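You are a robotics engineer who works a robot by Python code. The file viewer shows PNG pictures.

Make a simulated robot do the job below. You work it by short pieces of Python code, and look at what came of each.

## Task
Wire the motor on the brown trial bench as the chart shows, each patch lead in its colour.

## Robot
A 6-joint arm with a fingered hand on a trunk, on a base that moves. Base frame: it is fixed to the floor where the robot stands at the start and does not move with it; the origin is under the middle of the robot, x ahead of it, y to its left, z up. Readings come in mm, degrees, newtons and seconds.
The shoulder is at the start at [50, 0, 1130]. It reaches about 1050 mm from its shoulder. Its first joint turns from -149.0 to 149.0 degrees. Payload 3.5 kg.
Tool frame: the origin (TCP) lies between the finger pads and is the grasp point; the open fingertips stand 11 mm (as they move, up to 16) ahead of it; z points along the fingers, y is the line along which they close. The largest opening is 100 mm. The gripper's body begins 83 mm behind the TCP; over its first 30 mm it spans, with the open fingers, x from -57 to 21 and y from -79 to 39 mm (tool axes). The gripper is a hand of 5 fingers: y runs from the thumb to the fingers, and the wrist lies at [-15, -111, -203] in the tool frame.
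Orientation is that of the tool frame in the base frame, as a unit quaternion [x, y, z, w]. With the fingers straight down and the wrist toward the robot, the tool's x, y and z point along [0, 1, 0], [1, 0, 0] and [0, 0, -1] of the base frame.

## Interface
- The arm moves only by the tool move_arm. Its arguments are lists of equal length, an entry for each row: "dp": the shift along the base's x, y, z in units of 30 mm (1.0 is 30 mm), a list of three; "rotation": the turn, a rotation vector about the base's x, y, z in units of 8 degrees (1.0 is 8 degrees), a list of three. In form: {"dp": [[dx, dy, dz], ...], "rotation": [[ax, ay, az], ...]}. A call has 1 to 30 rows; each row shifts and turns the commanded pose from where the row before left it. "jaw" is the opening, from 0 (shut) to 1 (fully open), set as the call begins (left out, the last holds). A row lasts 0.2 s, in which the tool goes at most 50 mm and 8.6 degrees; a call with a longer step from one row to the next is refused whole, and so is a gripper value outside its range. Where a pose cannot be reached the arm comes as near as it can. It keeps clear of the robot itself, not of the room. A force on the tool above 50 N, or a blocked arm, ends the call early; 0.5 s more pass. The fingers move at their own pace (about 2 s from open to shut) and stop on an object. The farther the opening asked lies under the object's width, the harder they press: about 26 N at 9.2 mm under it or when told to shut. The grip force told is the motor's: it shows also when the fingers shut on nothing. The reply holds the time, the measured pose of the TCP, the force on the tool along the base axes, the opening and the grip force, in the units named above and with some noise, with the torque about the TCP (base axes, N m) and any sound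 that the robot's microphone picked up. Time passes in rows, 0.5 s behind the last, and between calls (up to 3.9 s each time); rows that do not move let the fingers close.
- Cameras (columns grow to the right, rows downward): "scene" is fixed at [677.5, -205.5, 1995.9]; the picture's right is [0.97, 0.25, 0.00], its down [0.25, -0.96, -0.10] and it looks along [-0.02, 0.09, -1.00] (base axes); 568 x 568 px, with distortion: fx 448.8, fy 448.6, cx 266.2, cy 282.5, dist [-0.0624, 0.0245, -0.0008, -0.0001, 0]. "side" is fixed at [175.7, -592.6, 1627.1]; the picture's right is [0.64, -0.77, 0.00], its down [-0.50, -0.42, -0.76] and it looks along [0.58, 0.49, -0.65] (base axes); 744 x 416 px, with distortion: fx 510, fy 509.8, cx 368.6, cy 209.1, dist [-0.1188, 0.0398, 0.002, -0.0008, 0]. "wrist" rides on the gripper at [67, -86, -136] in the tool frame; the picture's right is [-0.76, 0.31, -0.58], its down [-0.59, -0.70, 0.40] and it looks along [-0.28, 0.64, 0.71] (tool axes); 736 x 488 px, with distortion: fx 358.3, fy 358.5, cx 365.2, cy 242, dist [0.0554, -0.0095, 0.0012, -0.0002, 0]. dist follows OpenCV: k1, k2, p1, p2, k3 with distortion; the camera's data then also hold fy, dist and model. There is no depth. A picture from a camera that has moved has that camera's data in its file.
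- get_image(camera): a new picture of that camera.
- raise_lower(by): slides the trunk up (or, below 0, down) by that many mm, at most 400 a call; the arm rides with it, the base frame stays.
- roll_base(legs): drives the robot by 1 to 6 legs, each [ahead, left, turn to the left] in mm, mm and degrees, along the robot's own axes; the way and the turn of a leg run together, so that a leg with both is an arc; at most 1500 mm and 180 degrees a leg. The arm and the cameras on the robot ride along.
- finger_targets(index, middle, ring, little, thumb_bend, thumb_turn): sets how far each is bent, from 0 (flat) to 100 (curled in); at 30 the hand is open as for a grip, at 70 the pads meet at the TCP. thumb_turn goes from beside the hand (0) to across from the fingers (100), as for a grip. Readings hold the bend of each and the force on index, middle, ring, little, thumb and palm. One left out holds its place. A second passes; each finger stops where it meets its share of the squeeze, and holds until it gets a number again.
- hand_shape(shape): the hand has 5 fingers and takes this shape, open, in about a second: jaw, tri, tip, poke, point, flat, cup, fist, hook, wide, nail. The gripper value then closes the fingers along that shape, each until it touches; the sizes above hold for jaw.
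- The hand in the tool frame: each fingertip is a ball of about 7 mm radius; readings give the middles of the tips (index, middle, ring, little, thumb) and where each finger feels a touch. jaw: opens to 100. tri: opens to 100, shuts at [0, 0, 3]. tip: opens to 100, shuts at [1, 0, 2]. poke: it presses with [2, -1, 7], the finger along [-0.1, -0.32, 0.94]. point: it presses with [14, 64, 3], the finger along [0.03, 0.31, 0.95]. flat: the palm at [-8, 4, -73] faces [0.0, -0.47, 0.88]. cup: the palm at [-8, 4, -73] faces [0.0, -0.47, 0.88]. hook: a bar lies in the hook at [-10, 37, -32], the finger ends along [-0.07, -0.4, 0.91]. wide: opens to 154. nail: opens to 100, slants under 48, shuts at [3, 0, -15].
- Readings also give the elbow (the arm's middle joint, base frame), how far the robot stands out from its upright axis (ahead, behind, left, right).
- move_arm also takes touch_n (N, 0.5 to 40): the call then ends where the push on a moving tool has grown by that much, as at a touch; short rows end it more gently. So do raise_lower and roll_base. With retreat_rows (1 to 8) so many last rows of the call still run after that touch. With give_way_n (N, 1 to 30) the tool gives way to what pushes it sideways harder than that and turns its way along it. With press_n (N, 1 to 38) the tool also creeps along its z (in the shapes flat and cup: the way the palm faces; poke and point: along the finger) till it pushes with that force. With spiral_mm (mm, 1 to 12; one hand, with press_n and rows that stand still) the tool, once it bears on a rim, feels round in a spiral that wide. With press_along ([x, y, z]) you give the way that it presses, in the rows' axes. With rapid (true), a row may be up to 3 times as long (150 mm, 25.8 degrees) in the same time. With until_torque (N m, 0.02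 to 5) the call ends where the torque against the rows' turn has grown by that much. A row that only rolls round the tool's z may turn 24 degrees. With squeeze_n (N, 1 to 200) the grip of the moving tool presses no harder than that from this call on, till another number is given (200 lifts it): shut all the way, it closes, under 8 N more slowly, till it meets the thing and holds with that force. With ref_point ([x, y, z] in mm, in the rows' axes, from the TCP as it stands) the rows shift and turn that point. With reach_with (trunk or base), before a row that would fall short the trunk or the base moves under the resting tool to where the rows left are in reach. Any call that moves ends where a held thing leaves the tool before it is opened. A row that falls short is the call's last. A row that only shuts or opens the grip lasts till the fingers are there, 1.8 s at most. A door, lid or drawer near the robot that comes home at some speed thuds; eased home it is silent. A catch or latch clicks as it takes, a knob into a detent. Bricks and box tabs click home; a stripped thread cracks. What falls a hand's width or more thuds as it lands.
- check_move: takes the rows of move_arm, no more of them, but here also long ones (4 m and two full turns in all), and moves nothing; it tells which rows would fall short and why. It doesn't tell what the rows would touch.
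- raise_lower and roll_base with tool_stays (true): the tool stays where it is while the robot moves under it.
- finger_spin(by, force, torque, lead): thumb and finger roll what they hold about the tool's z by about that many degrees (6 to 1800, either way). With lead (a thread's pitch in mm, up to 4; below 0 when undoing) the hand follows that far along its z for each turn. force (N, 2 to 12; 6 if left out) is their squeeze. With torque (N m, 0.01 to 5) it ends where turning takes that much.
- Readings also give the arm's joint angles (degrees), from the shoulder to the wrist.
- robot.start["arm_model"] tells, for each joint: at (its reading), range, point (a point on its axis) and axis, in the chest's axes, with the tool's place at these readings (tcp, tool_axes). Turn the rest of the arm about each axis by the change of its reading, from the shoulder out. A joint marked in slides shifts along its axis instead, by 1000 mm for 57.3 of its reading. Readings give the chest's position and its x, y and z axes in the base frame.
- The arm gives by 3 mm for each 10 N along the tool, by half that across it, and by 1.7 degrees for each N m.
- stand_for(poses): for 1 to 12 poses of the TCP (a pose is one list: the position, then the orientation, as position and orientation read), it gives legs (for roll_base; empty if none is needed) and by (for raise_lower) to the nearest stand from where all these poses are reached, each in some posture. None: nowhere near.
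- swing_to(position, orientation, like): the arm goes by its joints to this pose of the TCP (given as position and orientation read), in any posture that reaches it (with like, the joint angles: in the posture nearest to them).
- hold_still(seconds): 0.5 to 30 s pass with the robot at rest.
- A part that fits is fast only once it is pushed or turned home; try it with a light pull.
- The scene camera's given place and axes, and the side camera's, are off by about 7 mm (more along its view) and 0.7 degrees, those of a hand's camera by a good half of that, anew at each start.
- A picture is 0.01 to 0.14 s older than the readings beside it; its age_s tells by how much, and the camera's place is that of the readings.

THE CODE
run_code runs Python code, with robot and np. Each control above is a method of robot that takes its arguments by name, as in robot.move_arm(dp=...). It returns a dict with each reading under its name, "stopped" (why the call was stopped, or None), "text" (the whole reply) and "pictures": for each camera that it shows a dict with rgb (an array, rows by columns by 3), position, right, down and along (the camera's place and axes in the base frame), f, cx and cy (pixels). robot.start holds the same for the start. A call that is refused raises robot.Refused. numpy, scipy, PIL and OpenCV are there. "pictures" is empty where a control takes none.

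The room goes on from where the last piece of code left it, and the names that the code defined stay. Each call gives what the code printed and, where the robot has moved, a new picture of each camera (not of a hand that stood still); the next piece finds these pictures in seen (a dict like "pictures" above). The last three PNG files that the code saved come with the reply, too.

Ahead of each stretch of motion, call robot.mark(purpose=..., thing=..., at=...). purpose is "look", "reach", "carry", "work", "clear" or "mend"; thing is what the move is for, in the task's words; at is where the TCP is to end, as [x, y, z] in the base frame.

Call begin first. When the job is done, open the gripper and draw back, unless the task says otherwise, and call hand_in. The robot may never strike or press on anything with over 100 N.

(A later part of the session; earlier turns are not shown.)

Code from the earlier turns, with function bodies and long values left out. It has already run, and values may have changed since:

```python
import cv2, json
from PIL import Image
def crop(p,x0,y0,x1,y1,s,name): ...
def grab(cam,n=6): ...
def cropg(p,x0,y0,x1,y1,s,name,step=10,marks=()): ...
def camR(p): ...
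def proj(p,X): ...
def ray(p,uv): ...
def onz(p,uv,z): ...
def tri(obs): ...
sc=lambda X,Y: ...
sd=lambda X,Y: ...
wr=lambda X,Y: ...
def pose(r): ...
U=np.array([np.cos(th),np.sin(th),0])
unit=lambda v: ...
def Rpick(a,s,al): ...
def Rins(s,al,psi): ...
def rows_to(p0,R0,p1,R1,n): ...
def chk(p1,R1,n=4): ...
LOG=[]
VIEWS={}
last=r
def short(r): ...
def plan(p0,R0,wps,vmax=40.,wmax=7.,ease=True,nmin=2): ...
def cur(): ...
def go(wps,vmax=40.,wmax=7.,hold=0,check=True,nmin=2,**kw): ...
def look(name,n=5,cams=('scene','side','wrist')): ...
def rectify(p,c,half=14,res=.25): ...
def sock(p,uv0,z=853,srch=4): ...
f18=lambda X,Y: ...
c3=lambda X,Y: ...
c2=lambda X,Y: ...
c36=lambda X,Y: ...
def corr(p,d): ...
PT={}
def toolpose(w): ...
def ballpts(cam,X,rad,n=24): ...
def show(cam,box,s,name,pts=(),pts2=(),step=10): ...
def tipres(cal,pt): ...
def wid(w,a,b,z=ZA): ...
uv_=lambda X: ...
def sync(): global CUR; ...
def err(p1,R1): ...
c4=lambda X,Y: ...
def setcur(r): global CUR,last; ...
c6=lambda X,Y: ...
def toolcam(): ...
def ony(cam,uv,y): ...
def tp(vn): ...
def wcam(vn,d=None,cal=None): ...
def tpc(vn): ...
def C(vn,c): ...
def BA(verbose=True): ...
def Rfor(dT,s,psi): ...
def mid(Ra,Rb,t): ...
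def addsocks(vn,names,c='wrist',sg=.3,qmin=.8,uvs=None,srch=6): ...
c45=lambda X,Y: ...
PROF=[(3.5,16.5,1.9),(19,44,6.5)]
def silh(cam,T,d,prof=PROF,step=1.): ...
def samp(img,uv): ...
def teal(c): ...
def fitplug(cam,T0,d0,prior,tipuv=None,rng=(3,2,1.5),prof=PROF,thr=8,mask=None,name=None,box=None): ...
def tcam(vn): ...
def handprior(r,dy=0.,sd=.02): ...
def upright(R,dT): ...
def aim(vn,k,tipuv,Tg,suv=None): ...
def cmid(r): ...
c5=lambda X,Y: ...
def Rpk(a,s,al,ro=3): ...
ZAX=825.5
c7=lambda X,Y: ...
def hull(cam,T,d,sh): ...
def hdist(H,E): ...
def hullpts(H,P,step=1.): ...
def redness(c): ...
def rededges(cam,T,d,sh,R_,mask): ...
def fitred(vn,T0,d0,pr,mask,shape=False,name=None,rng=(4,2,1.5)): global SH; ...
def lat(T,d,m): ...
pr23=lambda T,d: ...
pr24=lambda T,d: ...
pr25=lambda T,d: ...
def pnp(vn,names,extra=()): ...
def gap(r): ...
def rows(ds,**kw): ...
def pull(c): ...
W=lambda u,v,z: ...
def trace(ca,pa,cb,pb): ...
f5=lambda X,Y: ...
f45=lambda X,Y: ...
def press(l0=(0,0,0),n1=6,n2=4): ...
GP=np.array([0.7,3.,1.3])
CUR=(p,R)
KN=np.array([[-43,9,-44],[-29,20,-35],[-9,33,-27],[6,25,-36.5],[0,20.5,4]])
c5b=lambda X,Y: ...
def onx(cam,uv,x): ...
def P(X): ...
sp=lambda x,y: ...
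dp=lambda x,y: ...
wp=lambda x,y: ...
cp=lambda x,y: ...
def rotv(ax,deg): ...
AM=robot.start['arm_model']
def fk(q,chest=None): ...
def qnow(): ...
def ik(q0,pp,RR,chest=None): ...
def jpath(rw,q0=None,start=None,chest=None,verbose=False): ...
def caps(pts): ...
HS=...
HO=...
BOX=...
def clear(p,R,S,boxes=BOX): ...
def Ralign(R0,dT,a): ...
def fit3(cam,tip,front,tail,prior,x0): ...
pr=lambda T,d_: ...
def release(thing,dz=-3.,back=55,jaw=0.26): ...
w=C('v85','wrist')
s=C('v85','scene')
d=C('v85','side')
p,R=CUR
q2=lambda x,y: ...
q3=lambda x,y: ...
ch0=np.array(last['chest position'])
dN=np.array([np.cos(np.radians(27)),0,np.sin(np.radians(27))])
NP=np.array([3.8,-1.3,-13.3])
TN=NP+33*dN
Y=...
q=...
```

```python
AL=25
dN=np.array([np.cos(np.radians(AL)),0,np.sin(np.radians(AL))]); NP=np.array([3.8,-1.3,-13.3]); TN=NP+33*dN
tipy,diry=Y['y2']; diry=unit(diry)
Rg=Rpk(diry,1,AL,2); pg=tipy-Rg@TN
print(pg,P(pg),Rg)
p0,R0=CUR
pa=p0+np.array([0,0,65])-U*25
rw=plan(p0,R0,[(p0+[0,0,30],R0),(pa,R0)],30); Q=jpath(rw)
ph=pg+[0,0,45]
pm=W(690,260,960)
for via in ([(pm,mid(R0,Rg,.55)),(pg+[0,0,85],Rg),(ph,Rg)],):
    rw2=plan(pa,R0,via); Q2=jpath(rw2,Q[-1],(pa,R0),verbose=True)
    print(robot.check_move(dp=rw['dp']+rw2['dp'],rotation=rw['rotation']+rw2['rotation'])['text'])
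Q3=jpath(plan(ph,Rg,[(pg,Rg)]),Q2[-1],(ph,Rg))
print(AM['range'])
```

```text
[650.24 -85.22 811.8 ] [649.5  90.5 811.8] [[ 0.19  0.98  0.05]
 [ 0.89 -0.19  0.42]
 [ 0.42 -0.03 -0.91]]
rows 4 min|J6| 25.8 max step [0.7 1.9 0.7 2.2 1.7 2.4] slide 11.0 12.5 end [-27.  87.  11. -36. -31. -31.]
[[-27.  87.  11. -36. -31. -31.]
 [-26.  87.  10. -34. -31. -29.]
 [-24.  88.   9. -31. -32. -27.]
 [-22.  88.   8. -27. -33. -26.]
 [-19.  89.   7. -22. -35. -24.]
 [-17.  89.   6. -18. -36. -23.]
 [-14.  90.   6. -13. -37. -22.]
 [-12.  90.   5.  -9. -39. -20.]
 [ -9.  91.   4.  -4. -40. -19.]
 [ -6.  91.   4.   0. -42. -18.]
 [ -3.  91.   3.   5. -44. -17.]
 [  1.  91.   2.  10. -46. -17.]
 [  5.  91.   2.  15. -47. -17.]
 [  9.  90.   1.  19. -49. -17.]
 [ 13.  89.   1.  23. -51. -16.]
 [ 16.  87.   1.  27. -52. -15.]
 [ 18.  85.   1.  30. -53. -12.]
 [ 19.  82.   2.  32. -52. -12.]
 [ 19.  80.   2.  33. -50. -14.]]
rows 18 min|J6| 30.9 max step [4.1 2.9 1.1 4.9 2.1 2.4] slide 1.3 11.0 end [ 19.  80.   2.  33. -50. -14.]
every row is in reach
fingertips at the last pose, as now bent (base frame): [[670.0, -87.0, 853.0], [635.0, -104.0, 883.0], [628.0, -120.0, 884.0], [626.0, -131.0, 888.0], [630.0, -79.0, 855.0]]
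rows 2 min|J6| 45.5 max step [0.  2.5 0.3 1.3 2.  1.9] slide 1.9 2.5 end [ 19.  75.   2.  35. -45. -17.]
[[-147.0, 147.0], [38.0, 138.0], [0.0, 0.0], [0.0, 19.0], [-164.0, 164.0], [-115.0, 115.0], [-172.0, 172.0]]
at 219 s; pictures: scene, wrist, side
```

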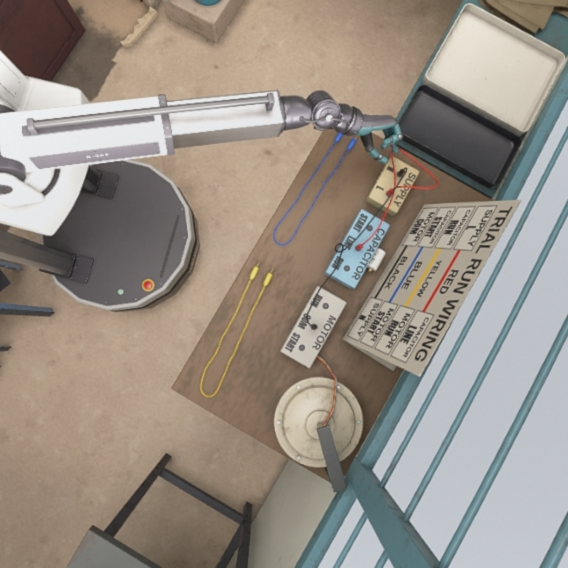

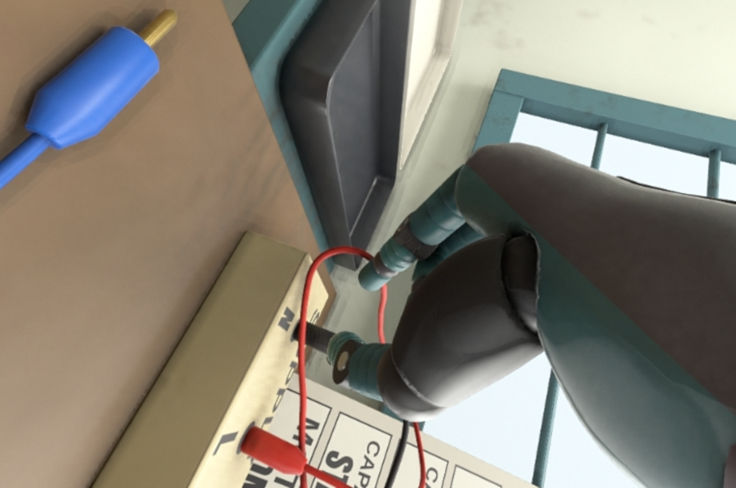

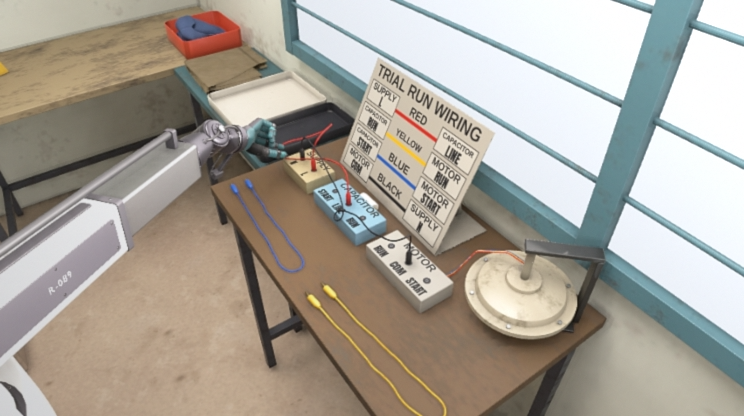

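```python
robot.mark(purpose='clear',thing='black patch lead',at=list(pa))
r=go([(p0+[0,0,30],R0),(pa,R0)],30)
look('v87',3)
for c in ['side','wrist']:
    Image.fromarray(cv2.resize(VIEWS['v87'][c]['rgb'],None,fx=2,fy=2,interpolation=cv2.INTER_CUBIC)).save(c+'_big.png')
```

```text
t 219.8 pos [843.6, 297.8, 964.7] F [0.3, -0.6, 0.7] M [-0.04, -0.02, -0.02] w 25.7 grip 0.1 ff [0.0, 0.0, 0.1, 0.1, 0.0, 0.0] stop None
  tips [-0.2, 19.8, 4.0] [0.0, -21.6, 3.6] J [-26.6, 86.7, 0.0, 11.1, -35.9, -30.8, -30.9] trunk [-625.0, 85.0]
   ["joints allow a turn about the tool's z of: [130.0, -90.0]"]
at 220 s; pictures: scene, wrist, side, side_big.png, wrist_big.png
```

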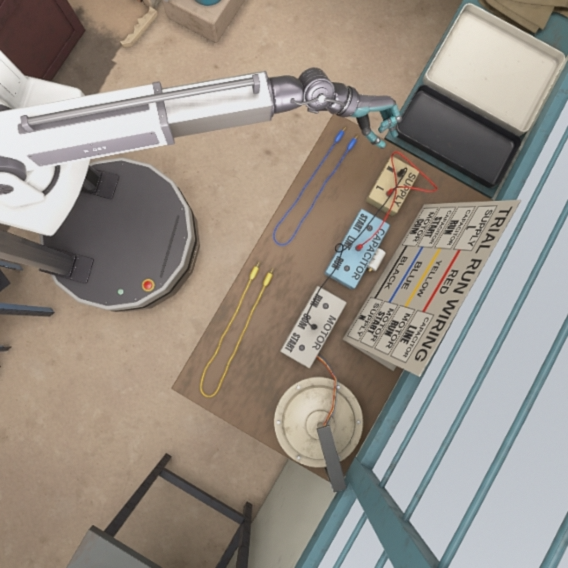

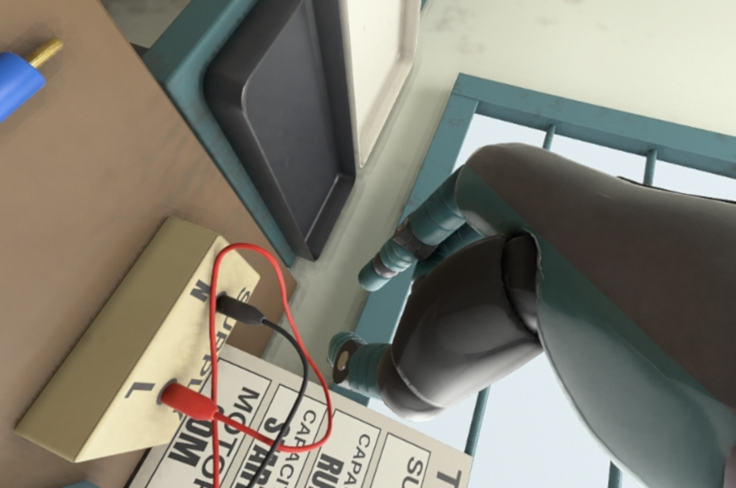

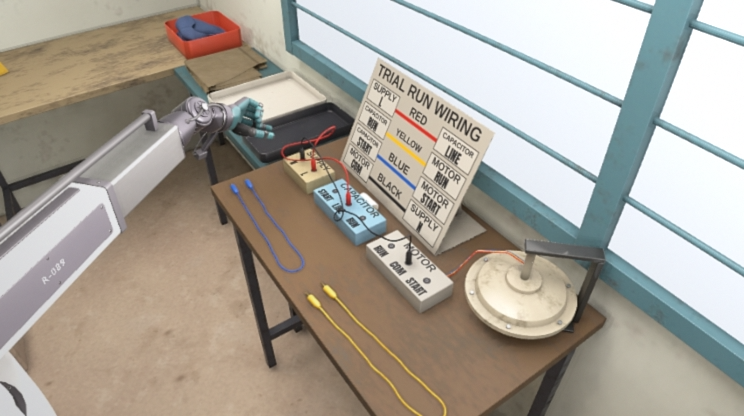

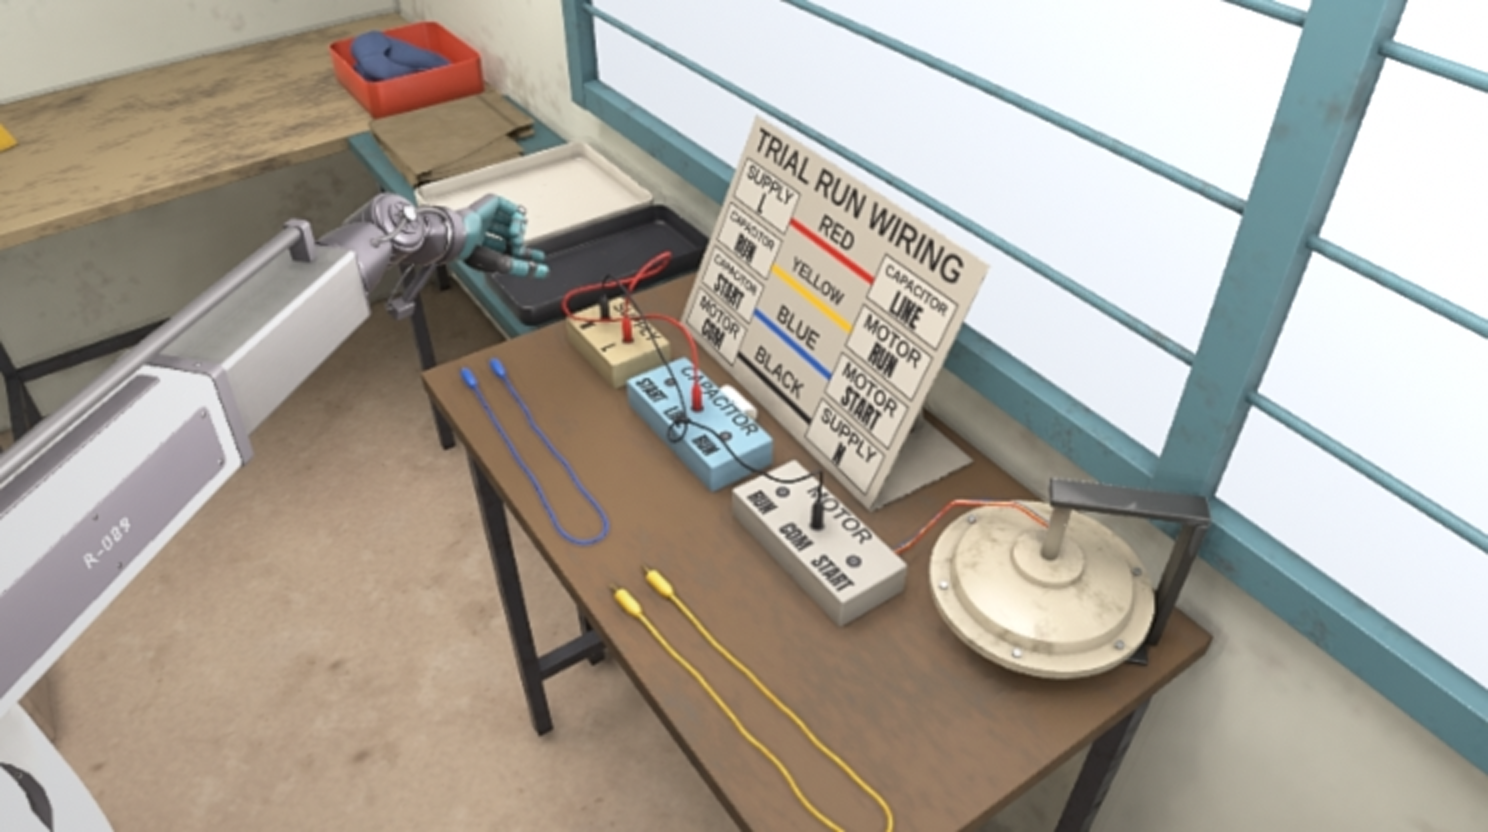

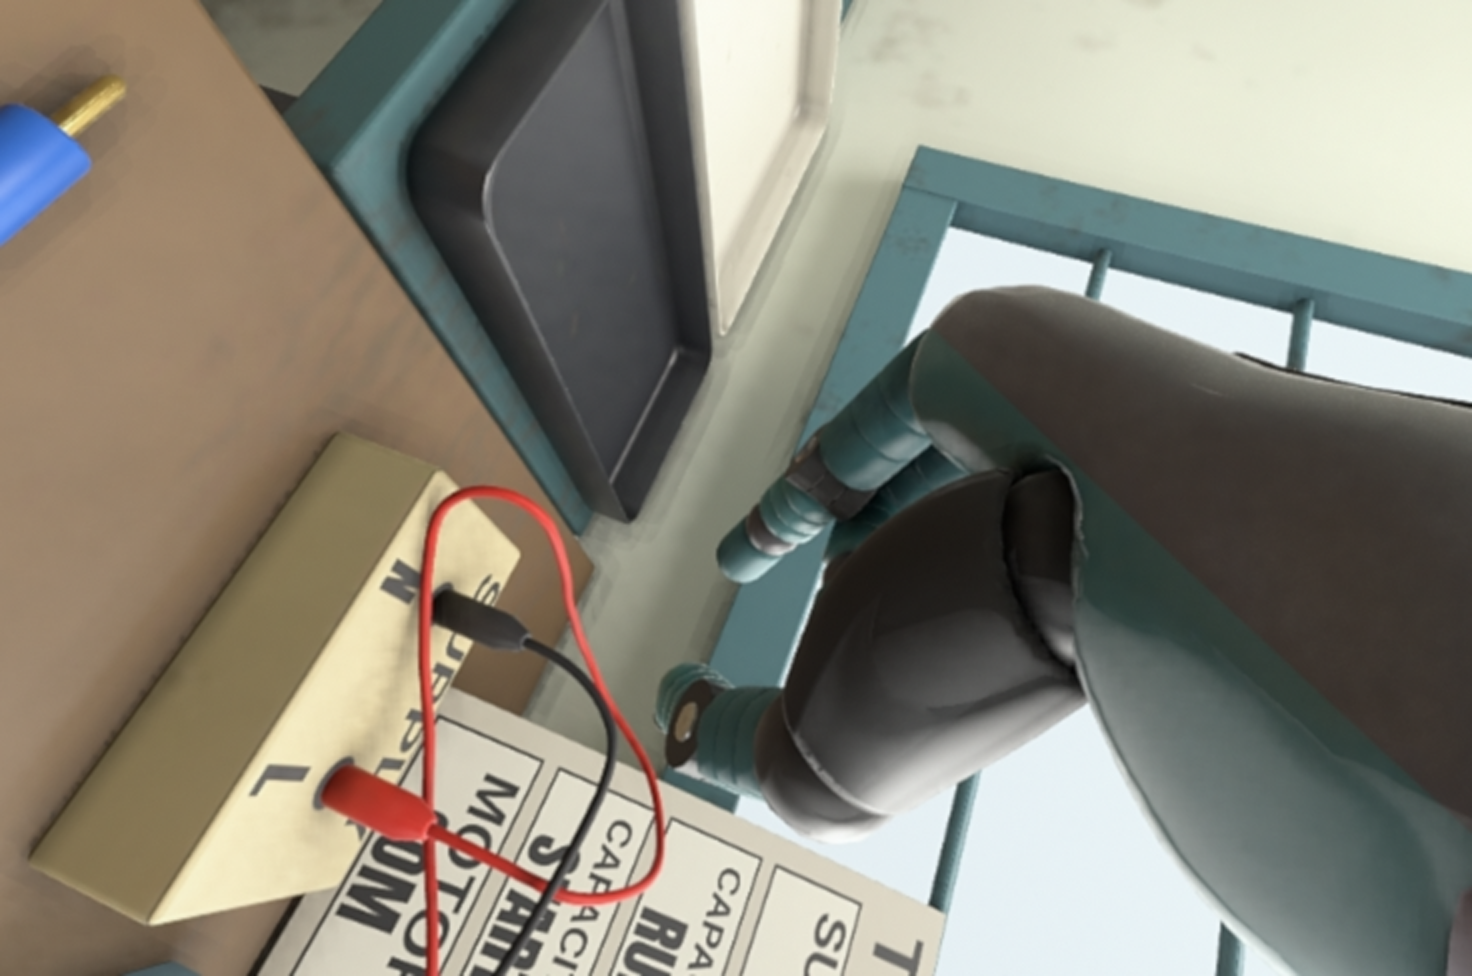

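```python
ph=pg+[0,0,32]
robot.mark(purpose='reach',thing='yellow patch lead',at=list(ph))
r=robot.hand_shape(shape='nail'); setcur(r); short(r)
r=go([(pm,mid(CUR[1],Rg,.55)),(pg+[0,0,80],Rg),(ph,Rg)],jaw=0.25)
look('v88',5)
w=C('v88','wrist'); a,_=silh(w,tipy,diry,PROF)
show(w,(150,130,450,400),4,'a.png',a)
```

```text
t 220.8 pos [843.9, 297.9, 964.4] F [0.2, 0.3, -0.4] M [-0.04, 0.01, -0.01] w 99.5 grip 0.1 ff [0.1, 0.0, 0.1, 0.1, 0.0, 0.0] stop None
  tips [1.3, 54.9, -0.4] [-0.5, -56.5, 2.8] J [-26.6, 86.7, 0.0, 11.1, -36.0, -30.8, -30.9] trunk [-625.0, 85.0]
t 224.7 pos [652.2, -87.7, 843.1] F [0.6, -0.7, 0.4] M [-0.02, 0.01, -0.02] w 26.1 grip 0.0 ff [0.1, 0.0, 0.0, 0.1, 0.0, 0.1] stop None
  tips [2.1, 18.9, -13.5] [2.2, -21.2, -15.2] J [18.9, 78.2, 0.0, 2.2, 34.0, -48.3, -15.6] trunk [-625.0, 85.0]
   ["joints allow a turn about the tool's z of: [140.0, -130.0]"]
at 225 s; pictures: scene, wrist, side, a.png
```

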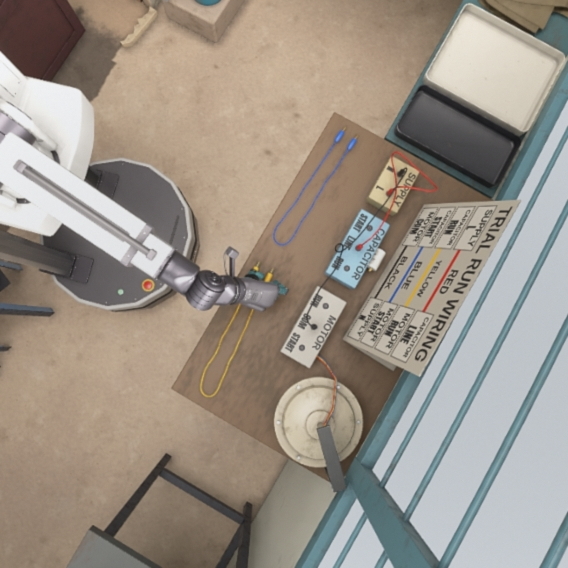

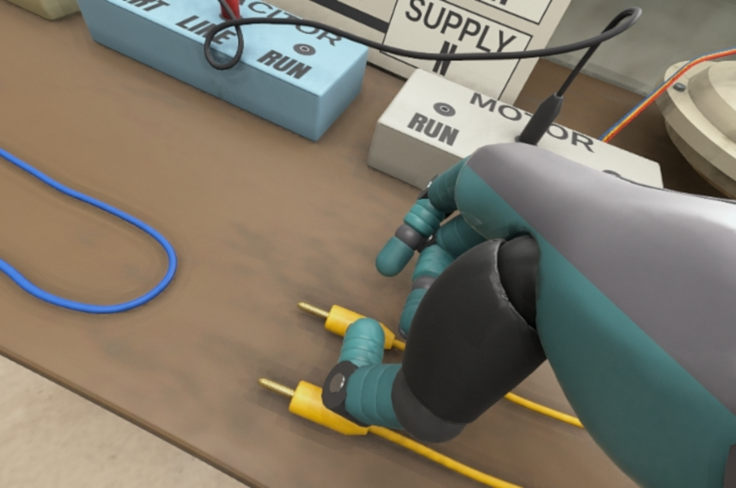

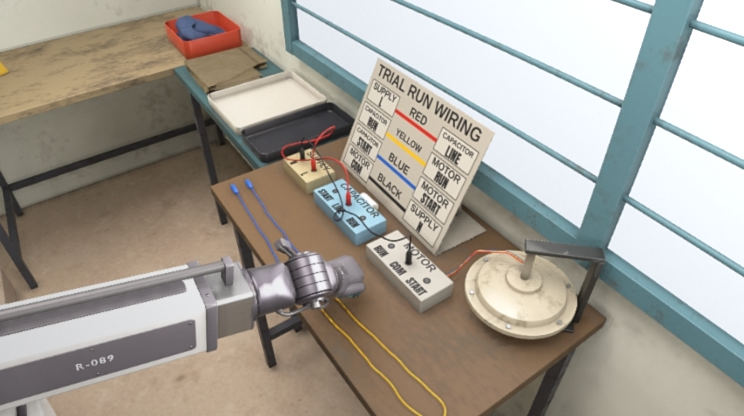

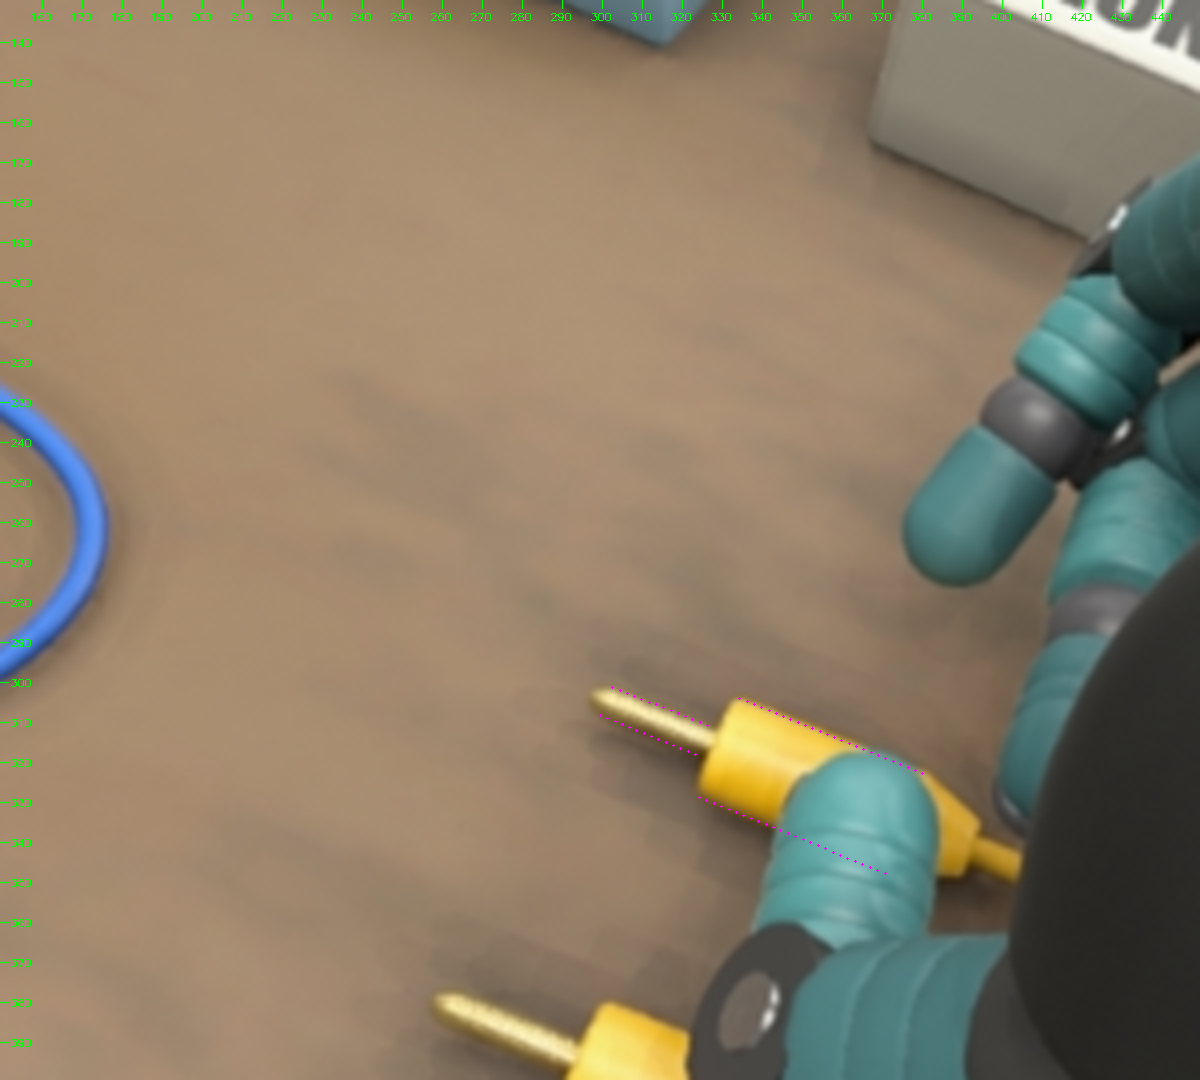

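```python
pr=lambda T,d:np.r_[(T[2]-17.8*d[2]-ZAX)/.3,d[2]/.02]
Ty,dy=fitplug(w,tipy,diry,pr,tipuv=np.array([297.3,303.3]),name='a.png')
t1=onz(w,np.array([258,379.]),ZAX); print(t1)
T1,d1=fitplug(w,t1,unit(Y['y1'][1]),pr,tipuv=np.array([258,379.]),name='b.png')
print(P(Ty),P(T1), CUR[0], tpc('v88')[0])
Rg=Rpk(dy,1,AL,2)
for nm,t in zip('index middle ring little thumb'.split(),last['fingertips']):
    print(nm,t,P(Ty-Rg@TN+Rg@np.array(t)))
```

```text
fit tip [654.99 -56.23 825.48] dir [ 0.18  0.98 -0.  ] n 37 dr [-0.35 -0.1 ]
[616.31 -48.89 825.5 ]
fit tip [616.   -48.86 825.46] dir [ 0.18  0.98 -0.  ] n 48 dr [-0.37 -0.05]
[646.4 119.7 825.5] [606.9 116.5 825.5] [652.06 -87.67 842.88] [652.06 -87.67 842.88]
index [2.1, 18.9, -13.5] [669.5  86.9 824.2]
middle [-9.4, -11.6, -32.1] [641.1  66.2 837.3]
ring [-25.0, -16.1, -41.6] [638.2  47.7 839.5]
little [-33.4, -16.1, -48.7] [639.2  37.1 842.3]
thumb [2.2, -21.2, -15.2] [629.6  82.9 827.2]
at 225 s; pictures: a.png, b.png
```

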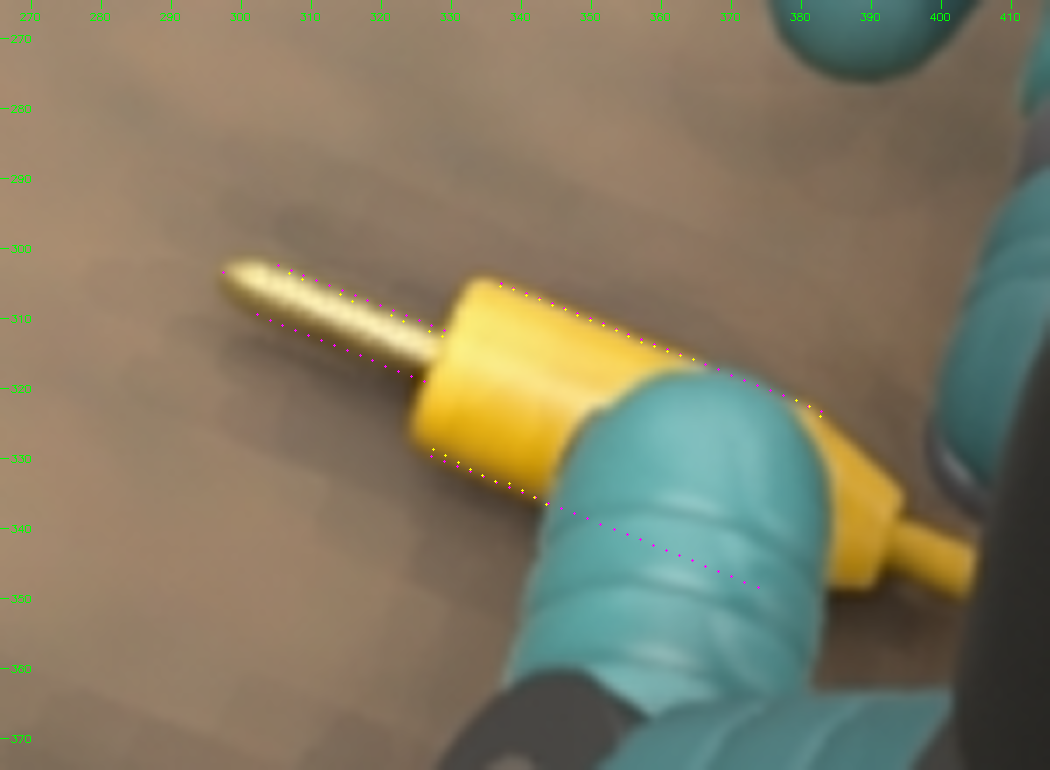

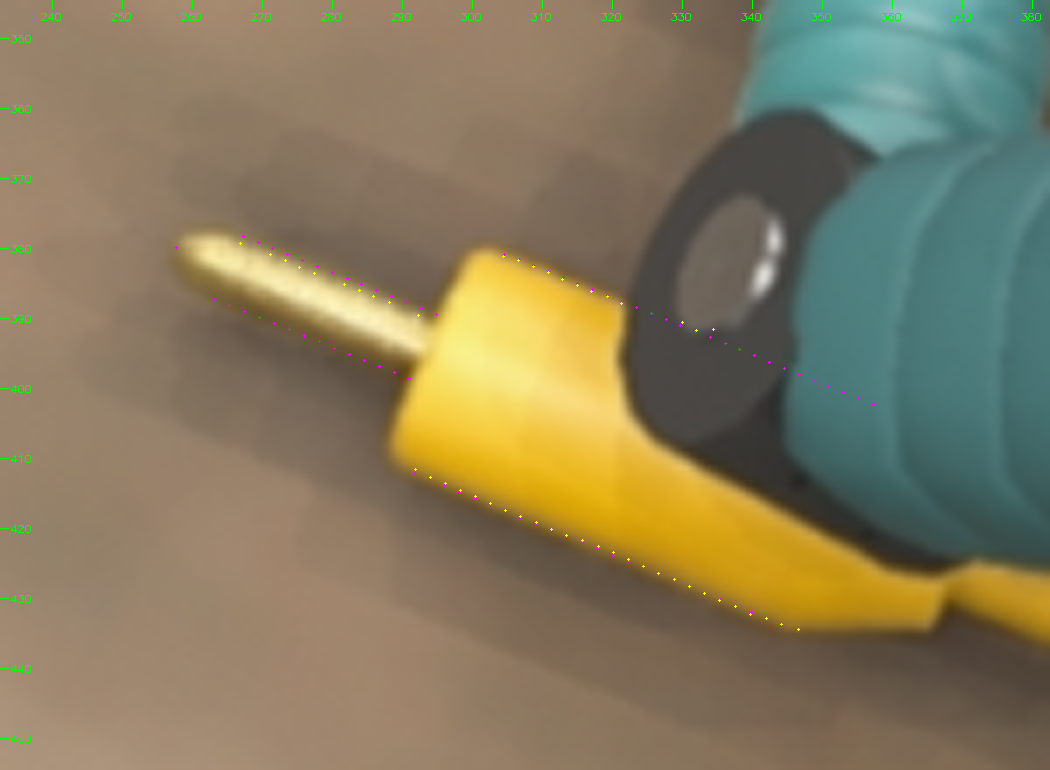

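```python
for i,r in enumerate(LOG):
    ft=r.get('fingertips')
    if ft and ft[4][2]<-8 :
        p,R=pose(r)
        print(i,r['clock'],'z',p[2],'roll(y.z)',round(np.degrees(np.arcsin(R[2,1])),1),'al',round(np.degrees(np.arcsin(R[2,0])),1),'w',r['gripper_width'],'F',r['ft_force'],'ff',r['finger forces'],'tips',ft[0],ft[4],'z',(p+R@ft[0])[2].round(1),(p+R@ft[4])[2].round(1),r['stopped'])
```

```text
66 128.9 z 847.8 roll(y.z) 0.1 al 27.8 w 25.3 F [0.1, 1.0, -0.3] ff [0.0, 0.1, 0.0, 0.0, 0.0, 0.0] tips [3.1, 19.0, -13.3] [2.4, -20.5, -16.1] z 861.1 863.1 None
67 130.9 z 826.4 roll(y.z) 0.3 al 23.0 w 25.3 F [-0.1, 0.7, 0.3] ff [0.7, 0.0, 0.0, 0.0, 0.0, 0.0] tips [3.1, 19.0, -13.3] [2.4, -20.5, -16.1] z 839.9 842.1 stopped in row 8: the force on the tool changed by as much as was asked; the commanded pose now lies on the row's line, as far along as the tool got
68 132.6 z 825.9 roll(y.z) 1.5 al 22.9 w 32.5 F [-0.5, 0.0, -0.1] ff [0.1, 0.0, 0.0, 0.0, 0.1, 0.0] tips [2.0, 23.7, -13.8] [2.0, -24.0, -15.9] z 840.0 840.7 None
69 134.6 z 814.6 roll(y.z) 2.1 al 23.2 w 32.7 F [-0.2, 0.9, 1.5] ff [0.1, 0.0, 0.1, 0.0, 1.6, 0.0] tips [2.0, 23.7, -13.8] [2.3, -24.0, -15.0] z 828.9 828.4 stopped in row 7: the force on the tool changed by as much as was asked; the commanded pose now lies on the row's line, as far along as the tool got
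70 138.9 z 813.8 roll(y.z) 0.1 al 23.1 w 6.2 F [-1.4, 0.8, 3.0] ff [6.3, 0.1, 0.0, 0.0, 7.3, 0.0] tips [4.0, 9.3, -15.9] [4.4, -12.0, -14.6] z 830.0 828.9 None
71 140.4 z 832.6 roll(y.z) 0.1 al 23.1 w 6.3 F [0.3, 0.4, -0.6] ff [5.0, 0.1, 0.0, 0.1, 5.0, 0.0] tips [3.4, 10.3, -15.4] [3.5, -12.5, -14.1] z 848.1 846.9 None
72 146.3 z 860.9 roll(y.z) 0.1 al 23.1 w 6.3 F [0.0, -0.8, 0.9] ff [5.0, 0.0, 0.1, 0.1, 5.0, 0.0] tips [3.4, 10.3, -15.4] [3.5, -12.5, -14.1] z 876.4 875.2 None
73 152.3 z 909.7 roll(y.z) 10.4 al -47.6 w 0.0 F [0.1, 0.0, -0.2] ff [0.0, 0.0, 0.0, 0.0, 0.0, 0.0] tips [4.9, 5.3, -17.3] [1.5, -7.1, -14.4] z 918.3 916.7 stopped in row 13: the held thing left the tool; the commanded pose is now the measured one
102 224.7 z 843.1 roll(y.z) -1.9 al 24.9 w 26.1 F [0.6, -0.7, 0.4] ff [0.1, 0.0, 0.0, 0.1, 0.0, 0.1] tips [2.1, 18.9, -13.5] [2.2, -21.2, -15.2] z 855.6 858.5 None
at 225 s; pictures: none, as the robot has not moved
```

```python
for i,r in enumerate(LOG):
    ft=r.get('fingertips'); ff=r['finger forces']
    if ft and max(ff)>2:
        p,R=pose(r)
        print(i,r['clock'],'z',p[2],'y.z',round(np.degrees(np.arcsin(R[2,1])),1),'al',round(np.degrees(np.arcsin(R[2,0])),1),'w',r['gripper_width'],'Fz',r['ft_force'][2],'ff',ff[0],ff[4],'tips',ft[0],ft[4], [v for k,v in r.items() if 'touch' in k])
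print([ (k, v['r']['clock']) for k,v in VIEWS.items() if 128<v['r']['clock']<155])
```

```text
6 11.2 z 832.2 y.z -0.1 al 29.8 w 6.4 Fz 3.0 ff 8.6 8.9 tips [1.4, 13.0, 3.6] [2.3, -6.8, 1.7] [[[1.2, 9.0, 5.3], None, None, None, [0.5, -2.5, 4.5]]]
7 11.2 z 832.2 y.z -0.1 al 29.8 w 6.4 Fz 3.0 ff 8.6 8.9 tips [1.4, 13.0, 3.6] [2.3, -6.8, 1.7] [[[1.2, 9.0, 5.3], None, None, None, [0.5, -2.5, 4.5]]]
9 13.8 z 833.0 y.z -0.1 al 29.8 w 21.1 Fz 2.9 ff 10.9 10.5 tips [1.3, 11.8, 2.5] [2.0, -5.4, 0.2] [[[-0.4, 8.7, 4.1], None, None, None, [0.0, -0.8, 2.9]]]
11 16.6 z 832.0 y.z -0.1 al 29.8 w 30.8 Fz 3.3 ff 0.1 3.0 tips [-0.2, 20.6, 3.9] [1.2, -23.1, 2.8] [[None, None, None, None, [-5.4, -22.5, 13.0]]]
12 17.7 z 832.2 y.z -4.3 al 30.0 w 30.8 Fz 13.8 ff 12.4 1.0 tips [1.0, 19.5, 3.6] [-2.5, -26.0, 4.6] [[[-4.3, 23.8, 9.5], None, None, None, [-7.2, -27.1, 11.9]]]
13 19.8 z 831.7 y.z -4.4 al 29.9 w 11.3 Fz 16.4 ff 20.2 3.7 tips [1.2, 17.0, 3.9] [1.5, -6.2, 2.8] [[[-3.4, 18.9, 8.2], None, None, None, [-0.3, -0.7, 4.6]]]
14 21.6 z 869.7 y.z -4.9 al 29.8 w 10.3 Fz -0.1 ff 8.9 8.9 tips [0.6, 16.2, 2.9] [1.9, -5.7, 2.0] [[[0.2, 11.9, 3.7], None, None, None, [0.6, -0.2, 4.2]]]
15 25.5 z 918.8 y.z 0.1 al -58.8 w 9.9 Fz -0.3 ff 8.4 8.5 tips [0.6, 15.0, 3.1] [0.2, -6.4, 2.8] [[[0.3, 11.0, 3.2], None, None, None, [-0.4, -1.3, 3.8]]]
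16 26.7 z 899.1 y.z -2.3 al -61.3 w 9.8 Fz 0.0 ff 9.4 10.0 tips [1.0, 14.0, 3.1] [1.8, -7.2, 2.7] [[[0.3, 9.8, 4.2], None, None, None, [1.6, -2.6, 4.6]]]
17 29.3 z 889.9 y.z -2.2 al -61.3 w 3.3 Fz -0.7 ff 14.2 14.2 tips [1.0, 12.6, 2.9] [2.1, -6.2, 4.2] [[[0.5, 9.9, 4.8], None, None, None, [0.3, -1.5, 5.1]]]
18 31.3 z 877.6 y.z -2.1 al -61.5 w 0.2 Fz 8.4 ff 10.1 11.4 tips [2.2, 9.7, 1.7] [-1.6, -2.3, 1.6] [[[-0.5, 5.7, 4.8], None, None, None, [-2.1, 2.4, 5.7]]]
21 36.2 z 886.6 y.z -2.2 al -61.4 w 13.2 Fz 2.6 ff 10.2 11.6 tips [2.7, 13.5, 3.1] [1.0, -7.7, 0.2] [[[3.8, 10.1, 2.2], None, None, None, [1.2, -3.3, 0.7]]]
22 38.0 z 881.4 y.z -2.2 al -61.6 w 7.8 Fz 13.8 ff 24.6 23.0 tips [0.4, 13.5, 3.3] [-1.0, -7.8, 2.0] [[[1.1, 10.0, 1.8], None, None, None, [-0.3, -2.7, 0.8]]]
23 39.8 z 877.5 y.z -2.2 al -61.6 w 7.0 Fz 16.7 ff 22.8 23.8 tips [0.4, 13.5, 3.3] [-1.0, -7.8, 2.0] [[[1.7, 9.8, 1.6], None, None, None, [-1.1, -2.9, 1.1]]]
24 41.1 z 877.5 y.z -2.4 al -61.5 w 7.9 Fz 6.9 ff 24.1 25.3 tips [0.4, 13.5, 3.3] [-0.5, -6.9, 1.6] [[[0.8, 10.4, 1.7], None, None, None, [1.0, -2.5, 1.3]]]
25 42.2 z 880.1 y.z -2.6 al -61.3 w 7.9 Fz -0.9 ff 23.0 25.4 tips [0.4, 13.5, 3.3] [2.7, -7.8, 1.6] [[[2.0, 10.1, 1.1], None, None, None, [1.6, -3.2, 2.1]]]
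26 43.3 z 883.2 y.z -2.7 al -61.2 w 7.9 Fz -3.6 ff 22.5 25.1 tips [0.4, 13.5, 3.3] [4.1, -7.8, 2.2] [[[2.4, 8.3, 1.0], None, None, None, [3.9, -2.6, 1.2]]]
30 53.0 z 830.5 y.z -2.9 al -47.8 w 5.8 Fz 5.8 ff 26.1 23.1 tips [0.3, 13.3, 3.3] [-0.4, -7.6, 1.7] [[[1.0, 9.6, 3.7], None, None, None, [-0.4, -2.5, 2.9]]]
31 57.1 z 916.8 y.z 0.2 al 42.2 w 8.3 Fz 0.7 ff 10.2 10.6 tips [2.7, 13.9, 2.7] [1.8, -7.9, 2.9] [[[2.0, 9.2, 4.1], None, None, None, [1.4, -3.2, 4.6]]]
32 58.4 z 900.8 y.z 1.0 al 45.5 w 8.3 Fz -0.8 ff 10.5 10.7 tips [2.7, 13.9, 2.7] [1.3, -7.6, 3.1] [[[2.1, 10.3, 3.8], None, None, None, [2.0, -2.5, 4.4]]]
33 60.8 z 889.9 y.z 1.0 al 45.5 w 6.1 Fz 0.3 ff 18.5 19.0 tips [1.8, 13.9, 2.3] [1.3, -7.6, 3.1] [[[1.9, 8.1, 3.2], None, None, None, [1.7, -2.6, 4.4]]]
34 62.3 z 883.0 y.z 1.5 al 45.7 w 5.4 Fz 10.8 ff 26.8 26.3 tips [1.2, 12.8, 2.5] [1.7, -7.2, 2.5] [[[1.2, 9.4, 3.1], None, None, None, [2.0, -3.1, 2.2]]]
35 63.4 z 876.1 y.z 1.5 al 45.9 w 5.4 Fz 15.8 ff 27.3 26.3 tips [1.2, 12.8, 2.5] [1.7, -7.2, 2.5] [[[1.5, 9.7, 2.5], None, None, None, [2.0, -3.5, 2.6]]]
36 65.0 z 880.0 y.z 1.0 al 45.4 w 13.0 Fz -1.1 ff 14.0 13.8 tips [1.0, 14.2, 2.8] [-0.3, -8.2, 3.5] [[[1.6, 10.0, 3.0], None, None, None, [0.5, -2.2, 3.7]]]
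37 65.9 z 880.2 y.z 1.1 al 45.5 w 5.3 Fz 0.5 ff 13.2 11.8 tips [1.0, 12.5, 2.5] [-0.3, -8.2, 3.5] [[[1.9, 9.1, 2.6], None, None, None, [0.2, -2.9, 4.1]]]
38 66.9 z 880.9 y.z 0.9 al 45.5 w 5.2 Fz -7.3 ff 20.8 20.8 tips [1.0, 12.5, 2.5] [-2.0, -8.4, 3.3] [[[0.3, 8.4, 2.7], None, None, None, [0.4, -2.6, 3.8]]]
42 77.9 z 830.1 y.z -2.8 al -47.8 w 8.5 Fz 5.3 ff 27.0 22.8 tips [1.0, 14.0, 2.9] [0.1, -7.4, 2.0] [[[1.0, 11.1, 3.9], None, None, None, [0.7, -3.0, 3.2]]]
43 81.4 z 1083.2 y.z 7.2 al 26.3 w 5.5 Fz 0.1 ff 14.2 14.8 tips [0.7, 13.0, 3.5] [0.0, -7.3, 3.1] [[[1.8, 9.1, 4.5], None, None, None, [1.7, -2.3, 2.6]]]
44 85.4 z 917.3 y.z 0.1 al 45.9 w 9.6 Fz 0.3 ff 9.5 10.0 tips [2.4, 12.7, 3.0] [0.5, -8.4, 2.6] [[[3.3, 9.3, 3.3], None, None, None, [2.3, -3.2, 3.5]]]
45 86.6 z 901.3 y.z -0.2 al 44.3 w 9.8 Fz -0.3 ff 9.4 10.0 tips [2.4, 12.7, 3.0] [1.4, -9.0, 3.2] [[[3.6, 9.6, 3.8], None, None, None, [2.1, -3.6, 4.3]]]
46 88.9 z 890.3 y.z -0.2 al 44.3 w 9.0 Fz 0.0 ff 13.2 14.1 tips [3.7, 12.3, 2.6] [1.4, -9.0, 3.7] [[[4.3, 8.8, 4.0], None, None, None, [2.9, -3.6, 3.7]]]
47 90.7 z 882.7 y.z -0.1 al 44.5 w 4.8 Fz 9.8 ff 21.4 21.8 tips [0.7, 10.8, 3.3] [2.9, -8.7, 3.1] [[[3.3, 7.5, 4.6], None, None, None, [3.9, -3.2, 3.8]]]
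51 96.5 z 877.9 y.z -0.2 al 44.3 w 10.4 Fz 0.7 ff 10.4 12.2 tips [0.5, 13.5, 2.5] [0.8, -8.3, 1.6] [[[1.5, 10.2, 2.0], None, None, None, [0.1, -3.3, 0.6]]]
52 97.6 z 880.0 y.z -0.3 al 44.3 w 9.4 Fz -5.7 ff 21.1 21.9 tips [1.8, 12.8, 2.2] [-0.8, -6.8, 2.1] [[[0.3, 9.5, 2.1], None, None, None, [-2.5, -2.8, 0.8]]]
58 111.4 z 830.3 y.z -3.0 al 36.9 w 8.0 Fz 3.6 ff 9.7 9.8 tips [1.0, 13.6, 3.3] [1.0, -7.7, 1.3] [[[-0.9, 10.4, 3.6], None, None, None, [0.9, -3.0, 4.1]]]
62 122.3 z 831.8 y.z -2.3 al 39.7 w 10.5 Fz 6.7 ff 26.3 22.2 tips [0.8, 16.2, 3.2] [2.0, -4.6, 1.6] [[[0.4, 12.8, 3.7], None, None, None, [0.9, -0.7, 2.5]]]
70 138.9 z 813.8 y.z 0.1 al 23.1 w 6.2 Fz 3.0 ff 6.3 7.3 tips [4.0, 9.3, -15.9] [4.4, -12.0, -14.6] [[[4.1, 5.1, -13.7], None, None, None, [5.1, -7.8, -12.3]]]
71 140.4 z 832.6 y.z 0.1 al 23.1 w 6.3 Fz -0.6 ff 5.0 5.0 tips [3.4, 10.3, -15.4] [3.5, -12.5, -14.1] [[[3.7, 4.7, -13.9], None, None, None, [3.6, -7.5, -12.5]]]
72 146.3 z 860.9 y.z 0.1 al 23.1 w 6.3 Fz 0.9 ff 5.0 5.0 tips [3.4, 10.3, -15.4] [3.5, -12.5, -14.1] [[[3.3, 4.8, -13.6], None, None, None, [4.0, -7.4, -13.8]]]
85 178.5 z 861.1 y.z 8.0 al 30.7 w 7.7 Fz -0.6 ff 9.1 9.3 tips [0.9, 14.9, 3.2] [1.0, -4.8, 0.9] [[[1.6, 12.4, -0.4], None, None, None, [2.2, -1.2, 0.1]]]
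86 183.5 z 919.6 y.z -0.0 al -58.9 w 14.2 Fz 0.2 ff 8.1 8.6 tips [1.2, 14.0, 2.9] [1.0, -4.8, 0.9] [[[2.3, 11.2, -2.1], None, None, None, [2.6, -0.8, 0.2]]]
87 192.1 z 904.0 y.z 17.9 al -21.3 w 0.0 Fz -0.5 ff 2.2 2.6 tips [1.1, 10.3, 1.9] [3.2, 1.3, 1.7] [[[4.6, 8.6, -22.5], None, None, None, [1.5, -4.1, -21.0]]]
92 204.4 z 863.2 y.z 10.0 al 31.5 w 14.9 Fz -0.2 ff 18.1 17.9 tips [0.6, 12.7, 3.4] [0.5, -7.6, 0.8] [[[2.5, 9.4, 1.0], None, None, None, [1.9, -3.5, 0.0]]]
93 208.6 z 910.1 y.z -0.6 al -52.6 w 10.5 Fz -0.5 ff 17.0 17.6 tips [0.8, 11.0, 3.3] [1.5, -8.6, 1.7] [[[2.3, 8.1, 0.7], None, None, None, [3.8, -4.0, 0.8]]]
94 210.0 z 900.3 y.z -3.6 al -57.7 w 10.2 Fz -0.8 ff 17.1 17.5 tips [0.8, 11.0, 3.3] [1.5, -8.6, 1.7] [[[2.1, 8.2, 1.3], None, None, None, [3.4, -3.5, 1.8]]]
95 211.7 z 890.6 y.z -3.7 al -57.5 w 10.0 Fz -0.2 ff 20.3 20.3 tips [1.3, 12.3, 2.7] [0.4, -7.9, 1.8] [[[1.7, 9.7, 0.3], None, None, None, [1.8, -3.9, 0.4]]]
96 213.3 z 885.5 y.z -3.4 al -57.7 w 4.3 Fz 10.4 ff 25.4 25.3 tips [1.3, 12.3, 2.7] [-1.4, -6.8, 2.3] [[[2.2, 8.8, 1.0], None, None, None, [-0.6, -2.8, 1.6]]]
97 214.6 z 876.9 y.z -3.0 al -58.0 w 4.5 Fz 17.3 ff 26.9 24.5 tips [1.3, 12.3, 2.7] [-3.2, -6.8, 1.3] [[[1.9, 9.3, 1.2], None, None, None, [-1.8, -3.0, 1.7]]]
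98 216.1 z 879.3 y.z -3.8 al -57.6 w 4.3 Fz -8.1 ff 24.4 24.6 tips [1.3, 12.3, 3.4] [1.7, -7.8, 2.5] [[[3.1, 8.8, 0.8], None, None, None, [1.8, -3.1, 1.1]]]
[('v53', 128.9), ('v54', 130.9), ('v55', 132.6), ('v56', 134.6), ('v57', 138.9), ('v58', 140.4), ('v59', 146.3), ('v60', 152.3)]
at 225 s; pictures: none, as the robot has not moved
```

```python
AL=24; dN=np.array([np.cos(np.radians(AL)),0,np.sin(np.radians(AL))]); TN=NP+34*dN
Rg=Rpk(dy,1,AL,-1.0); pg=Ty-Rg@TN; print(pg,np.degrees(np.arcsin(Rg[2,1])))
robot.mark(purpose='reach',thing='yellow patch lead',at=list(pg+[0,0,2]))
r=go([(pg+[0,0,16],Rg),(pg+[0,0,0.5],Rg)],vmax=4.5,touch_n=2.5)
look('v89',5)
w=C('v89','wrist'); a,_=silh(w,Ty,dy,PROF)
show(w,(270,220,450,360),6,'a.png',a)
p,R=CUR; print('plug in tool',R.T@(Ty-34*dy-p),R.T@dy)
```

```text
[650.66 -88.03 811.81] 0.9999999999999994
t 226.6 pos [649.1, -85.9, 825.4] F [-0.4, -0.4, -0.4] M [-0.01, 0.01, -0.01] w 25.9 grip 0.1 ff [0.0, 0.1, 0.0, 0.1, 0.4, 0.0] stop stopped in row 7: the force on the tool changed by as much as was asked; the commanded pose now lies on the row's line, as far along as the tool got
  tips [2.1, 18.9, -13.5] [2.2, -21.2, -15.2] J [18.8, 75.6, 0.0, 1.8, 36.4, -43.7, -19.9] trunk [-625.0, 85.0]
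   ["joints allow a turn about the tool's z of: [160.0, -140.0]", "stopped in row 7: the force on the tool changed by as much as was asked; the commanded pose now lies on the row's line, as far along as the tool got"]
plug in tool [-3.66  1.09 -0.99] [ 0.91 -0.    0.41]
at 227 s; pictures: scene, wrist, side, a.png
```

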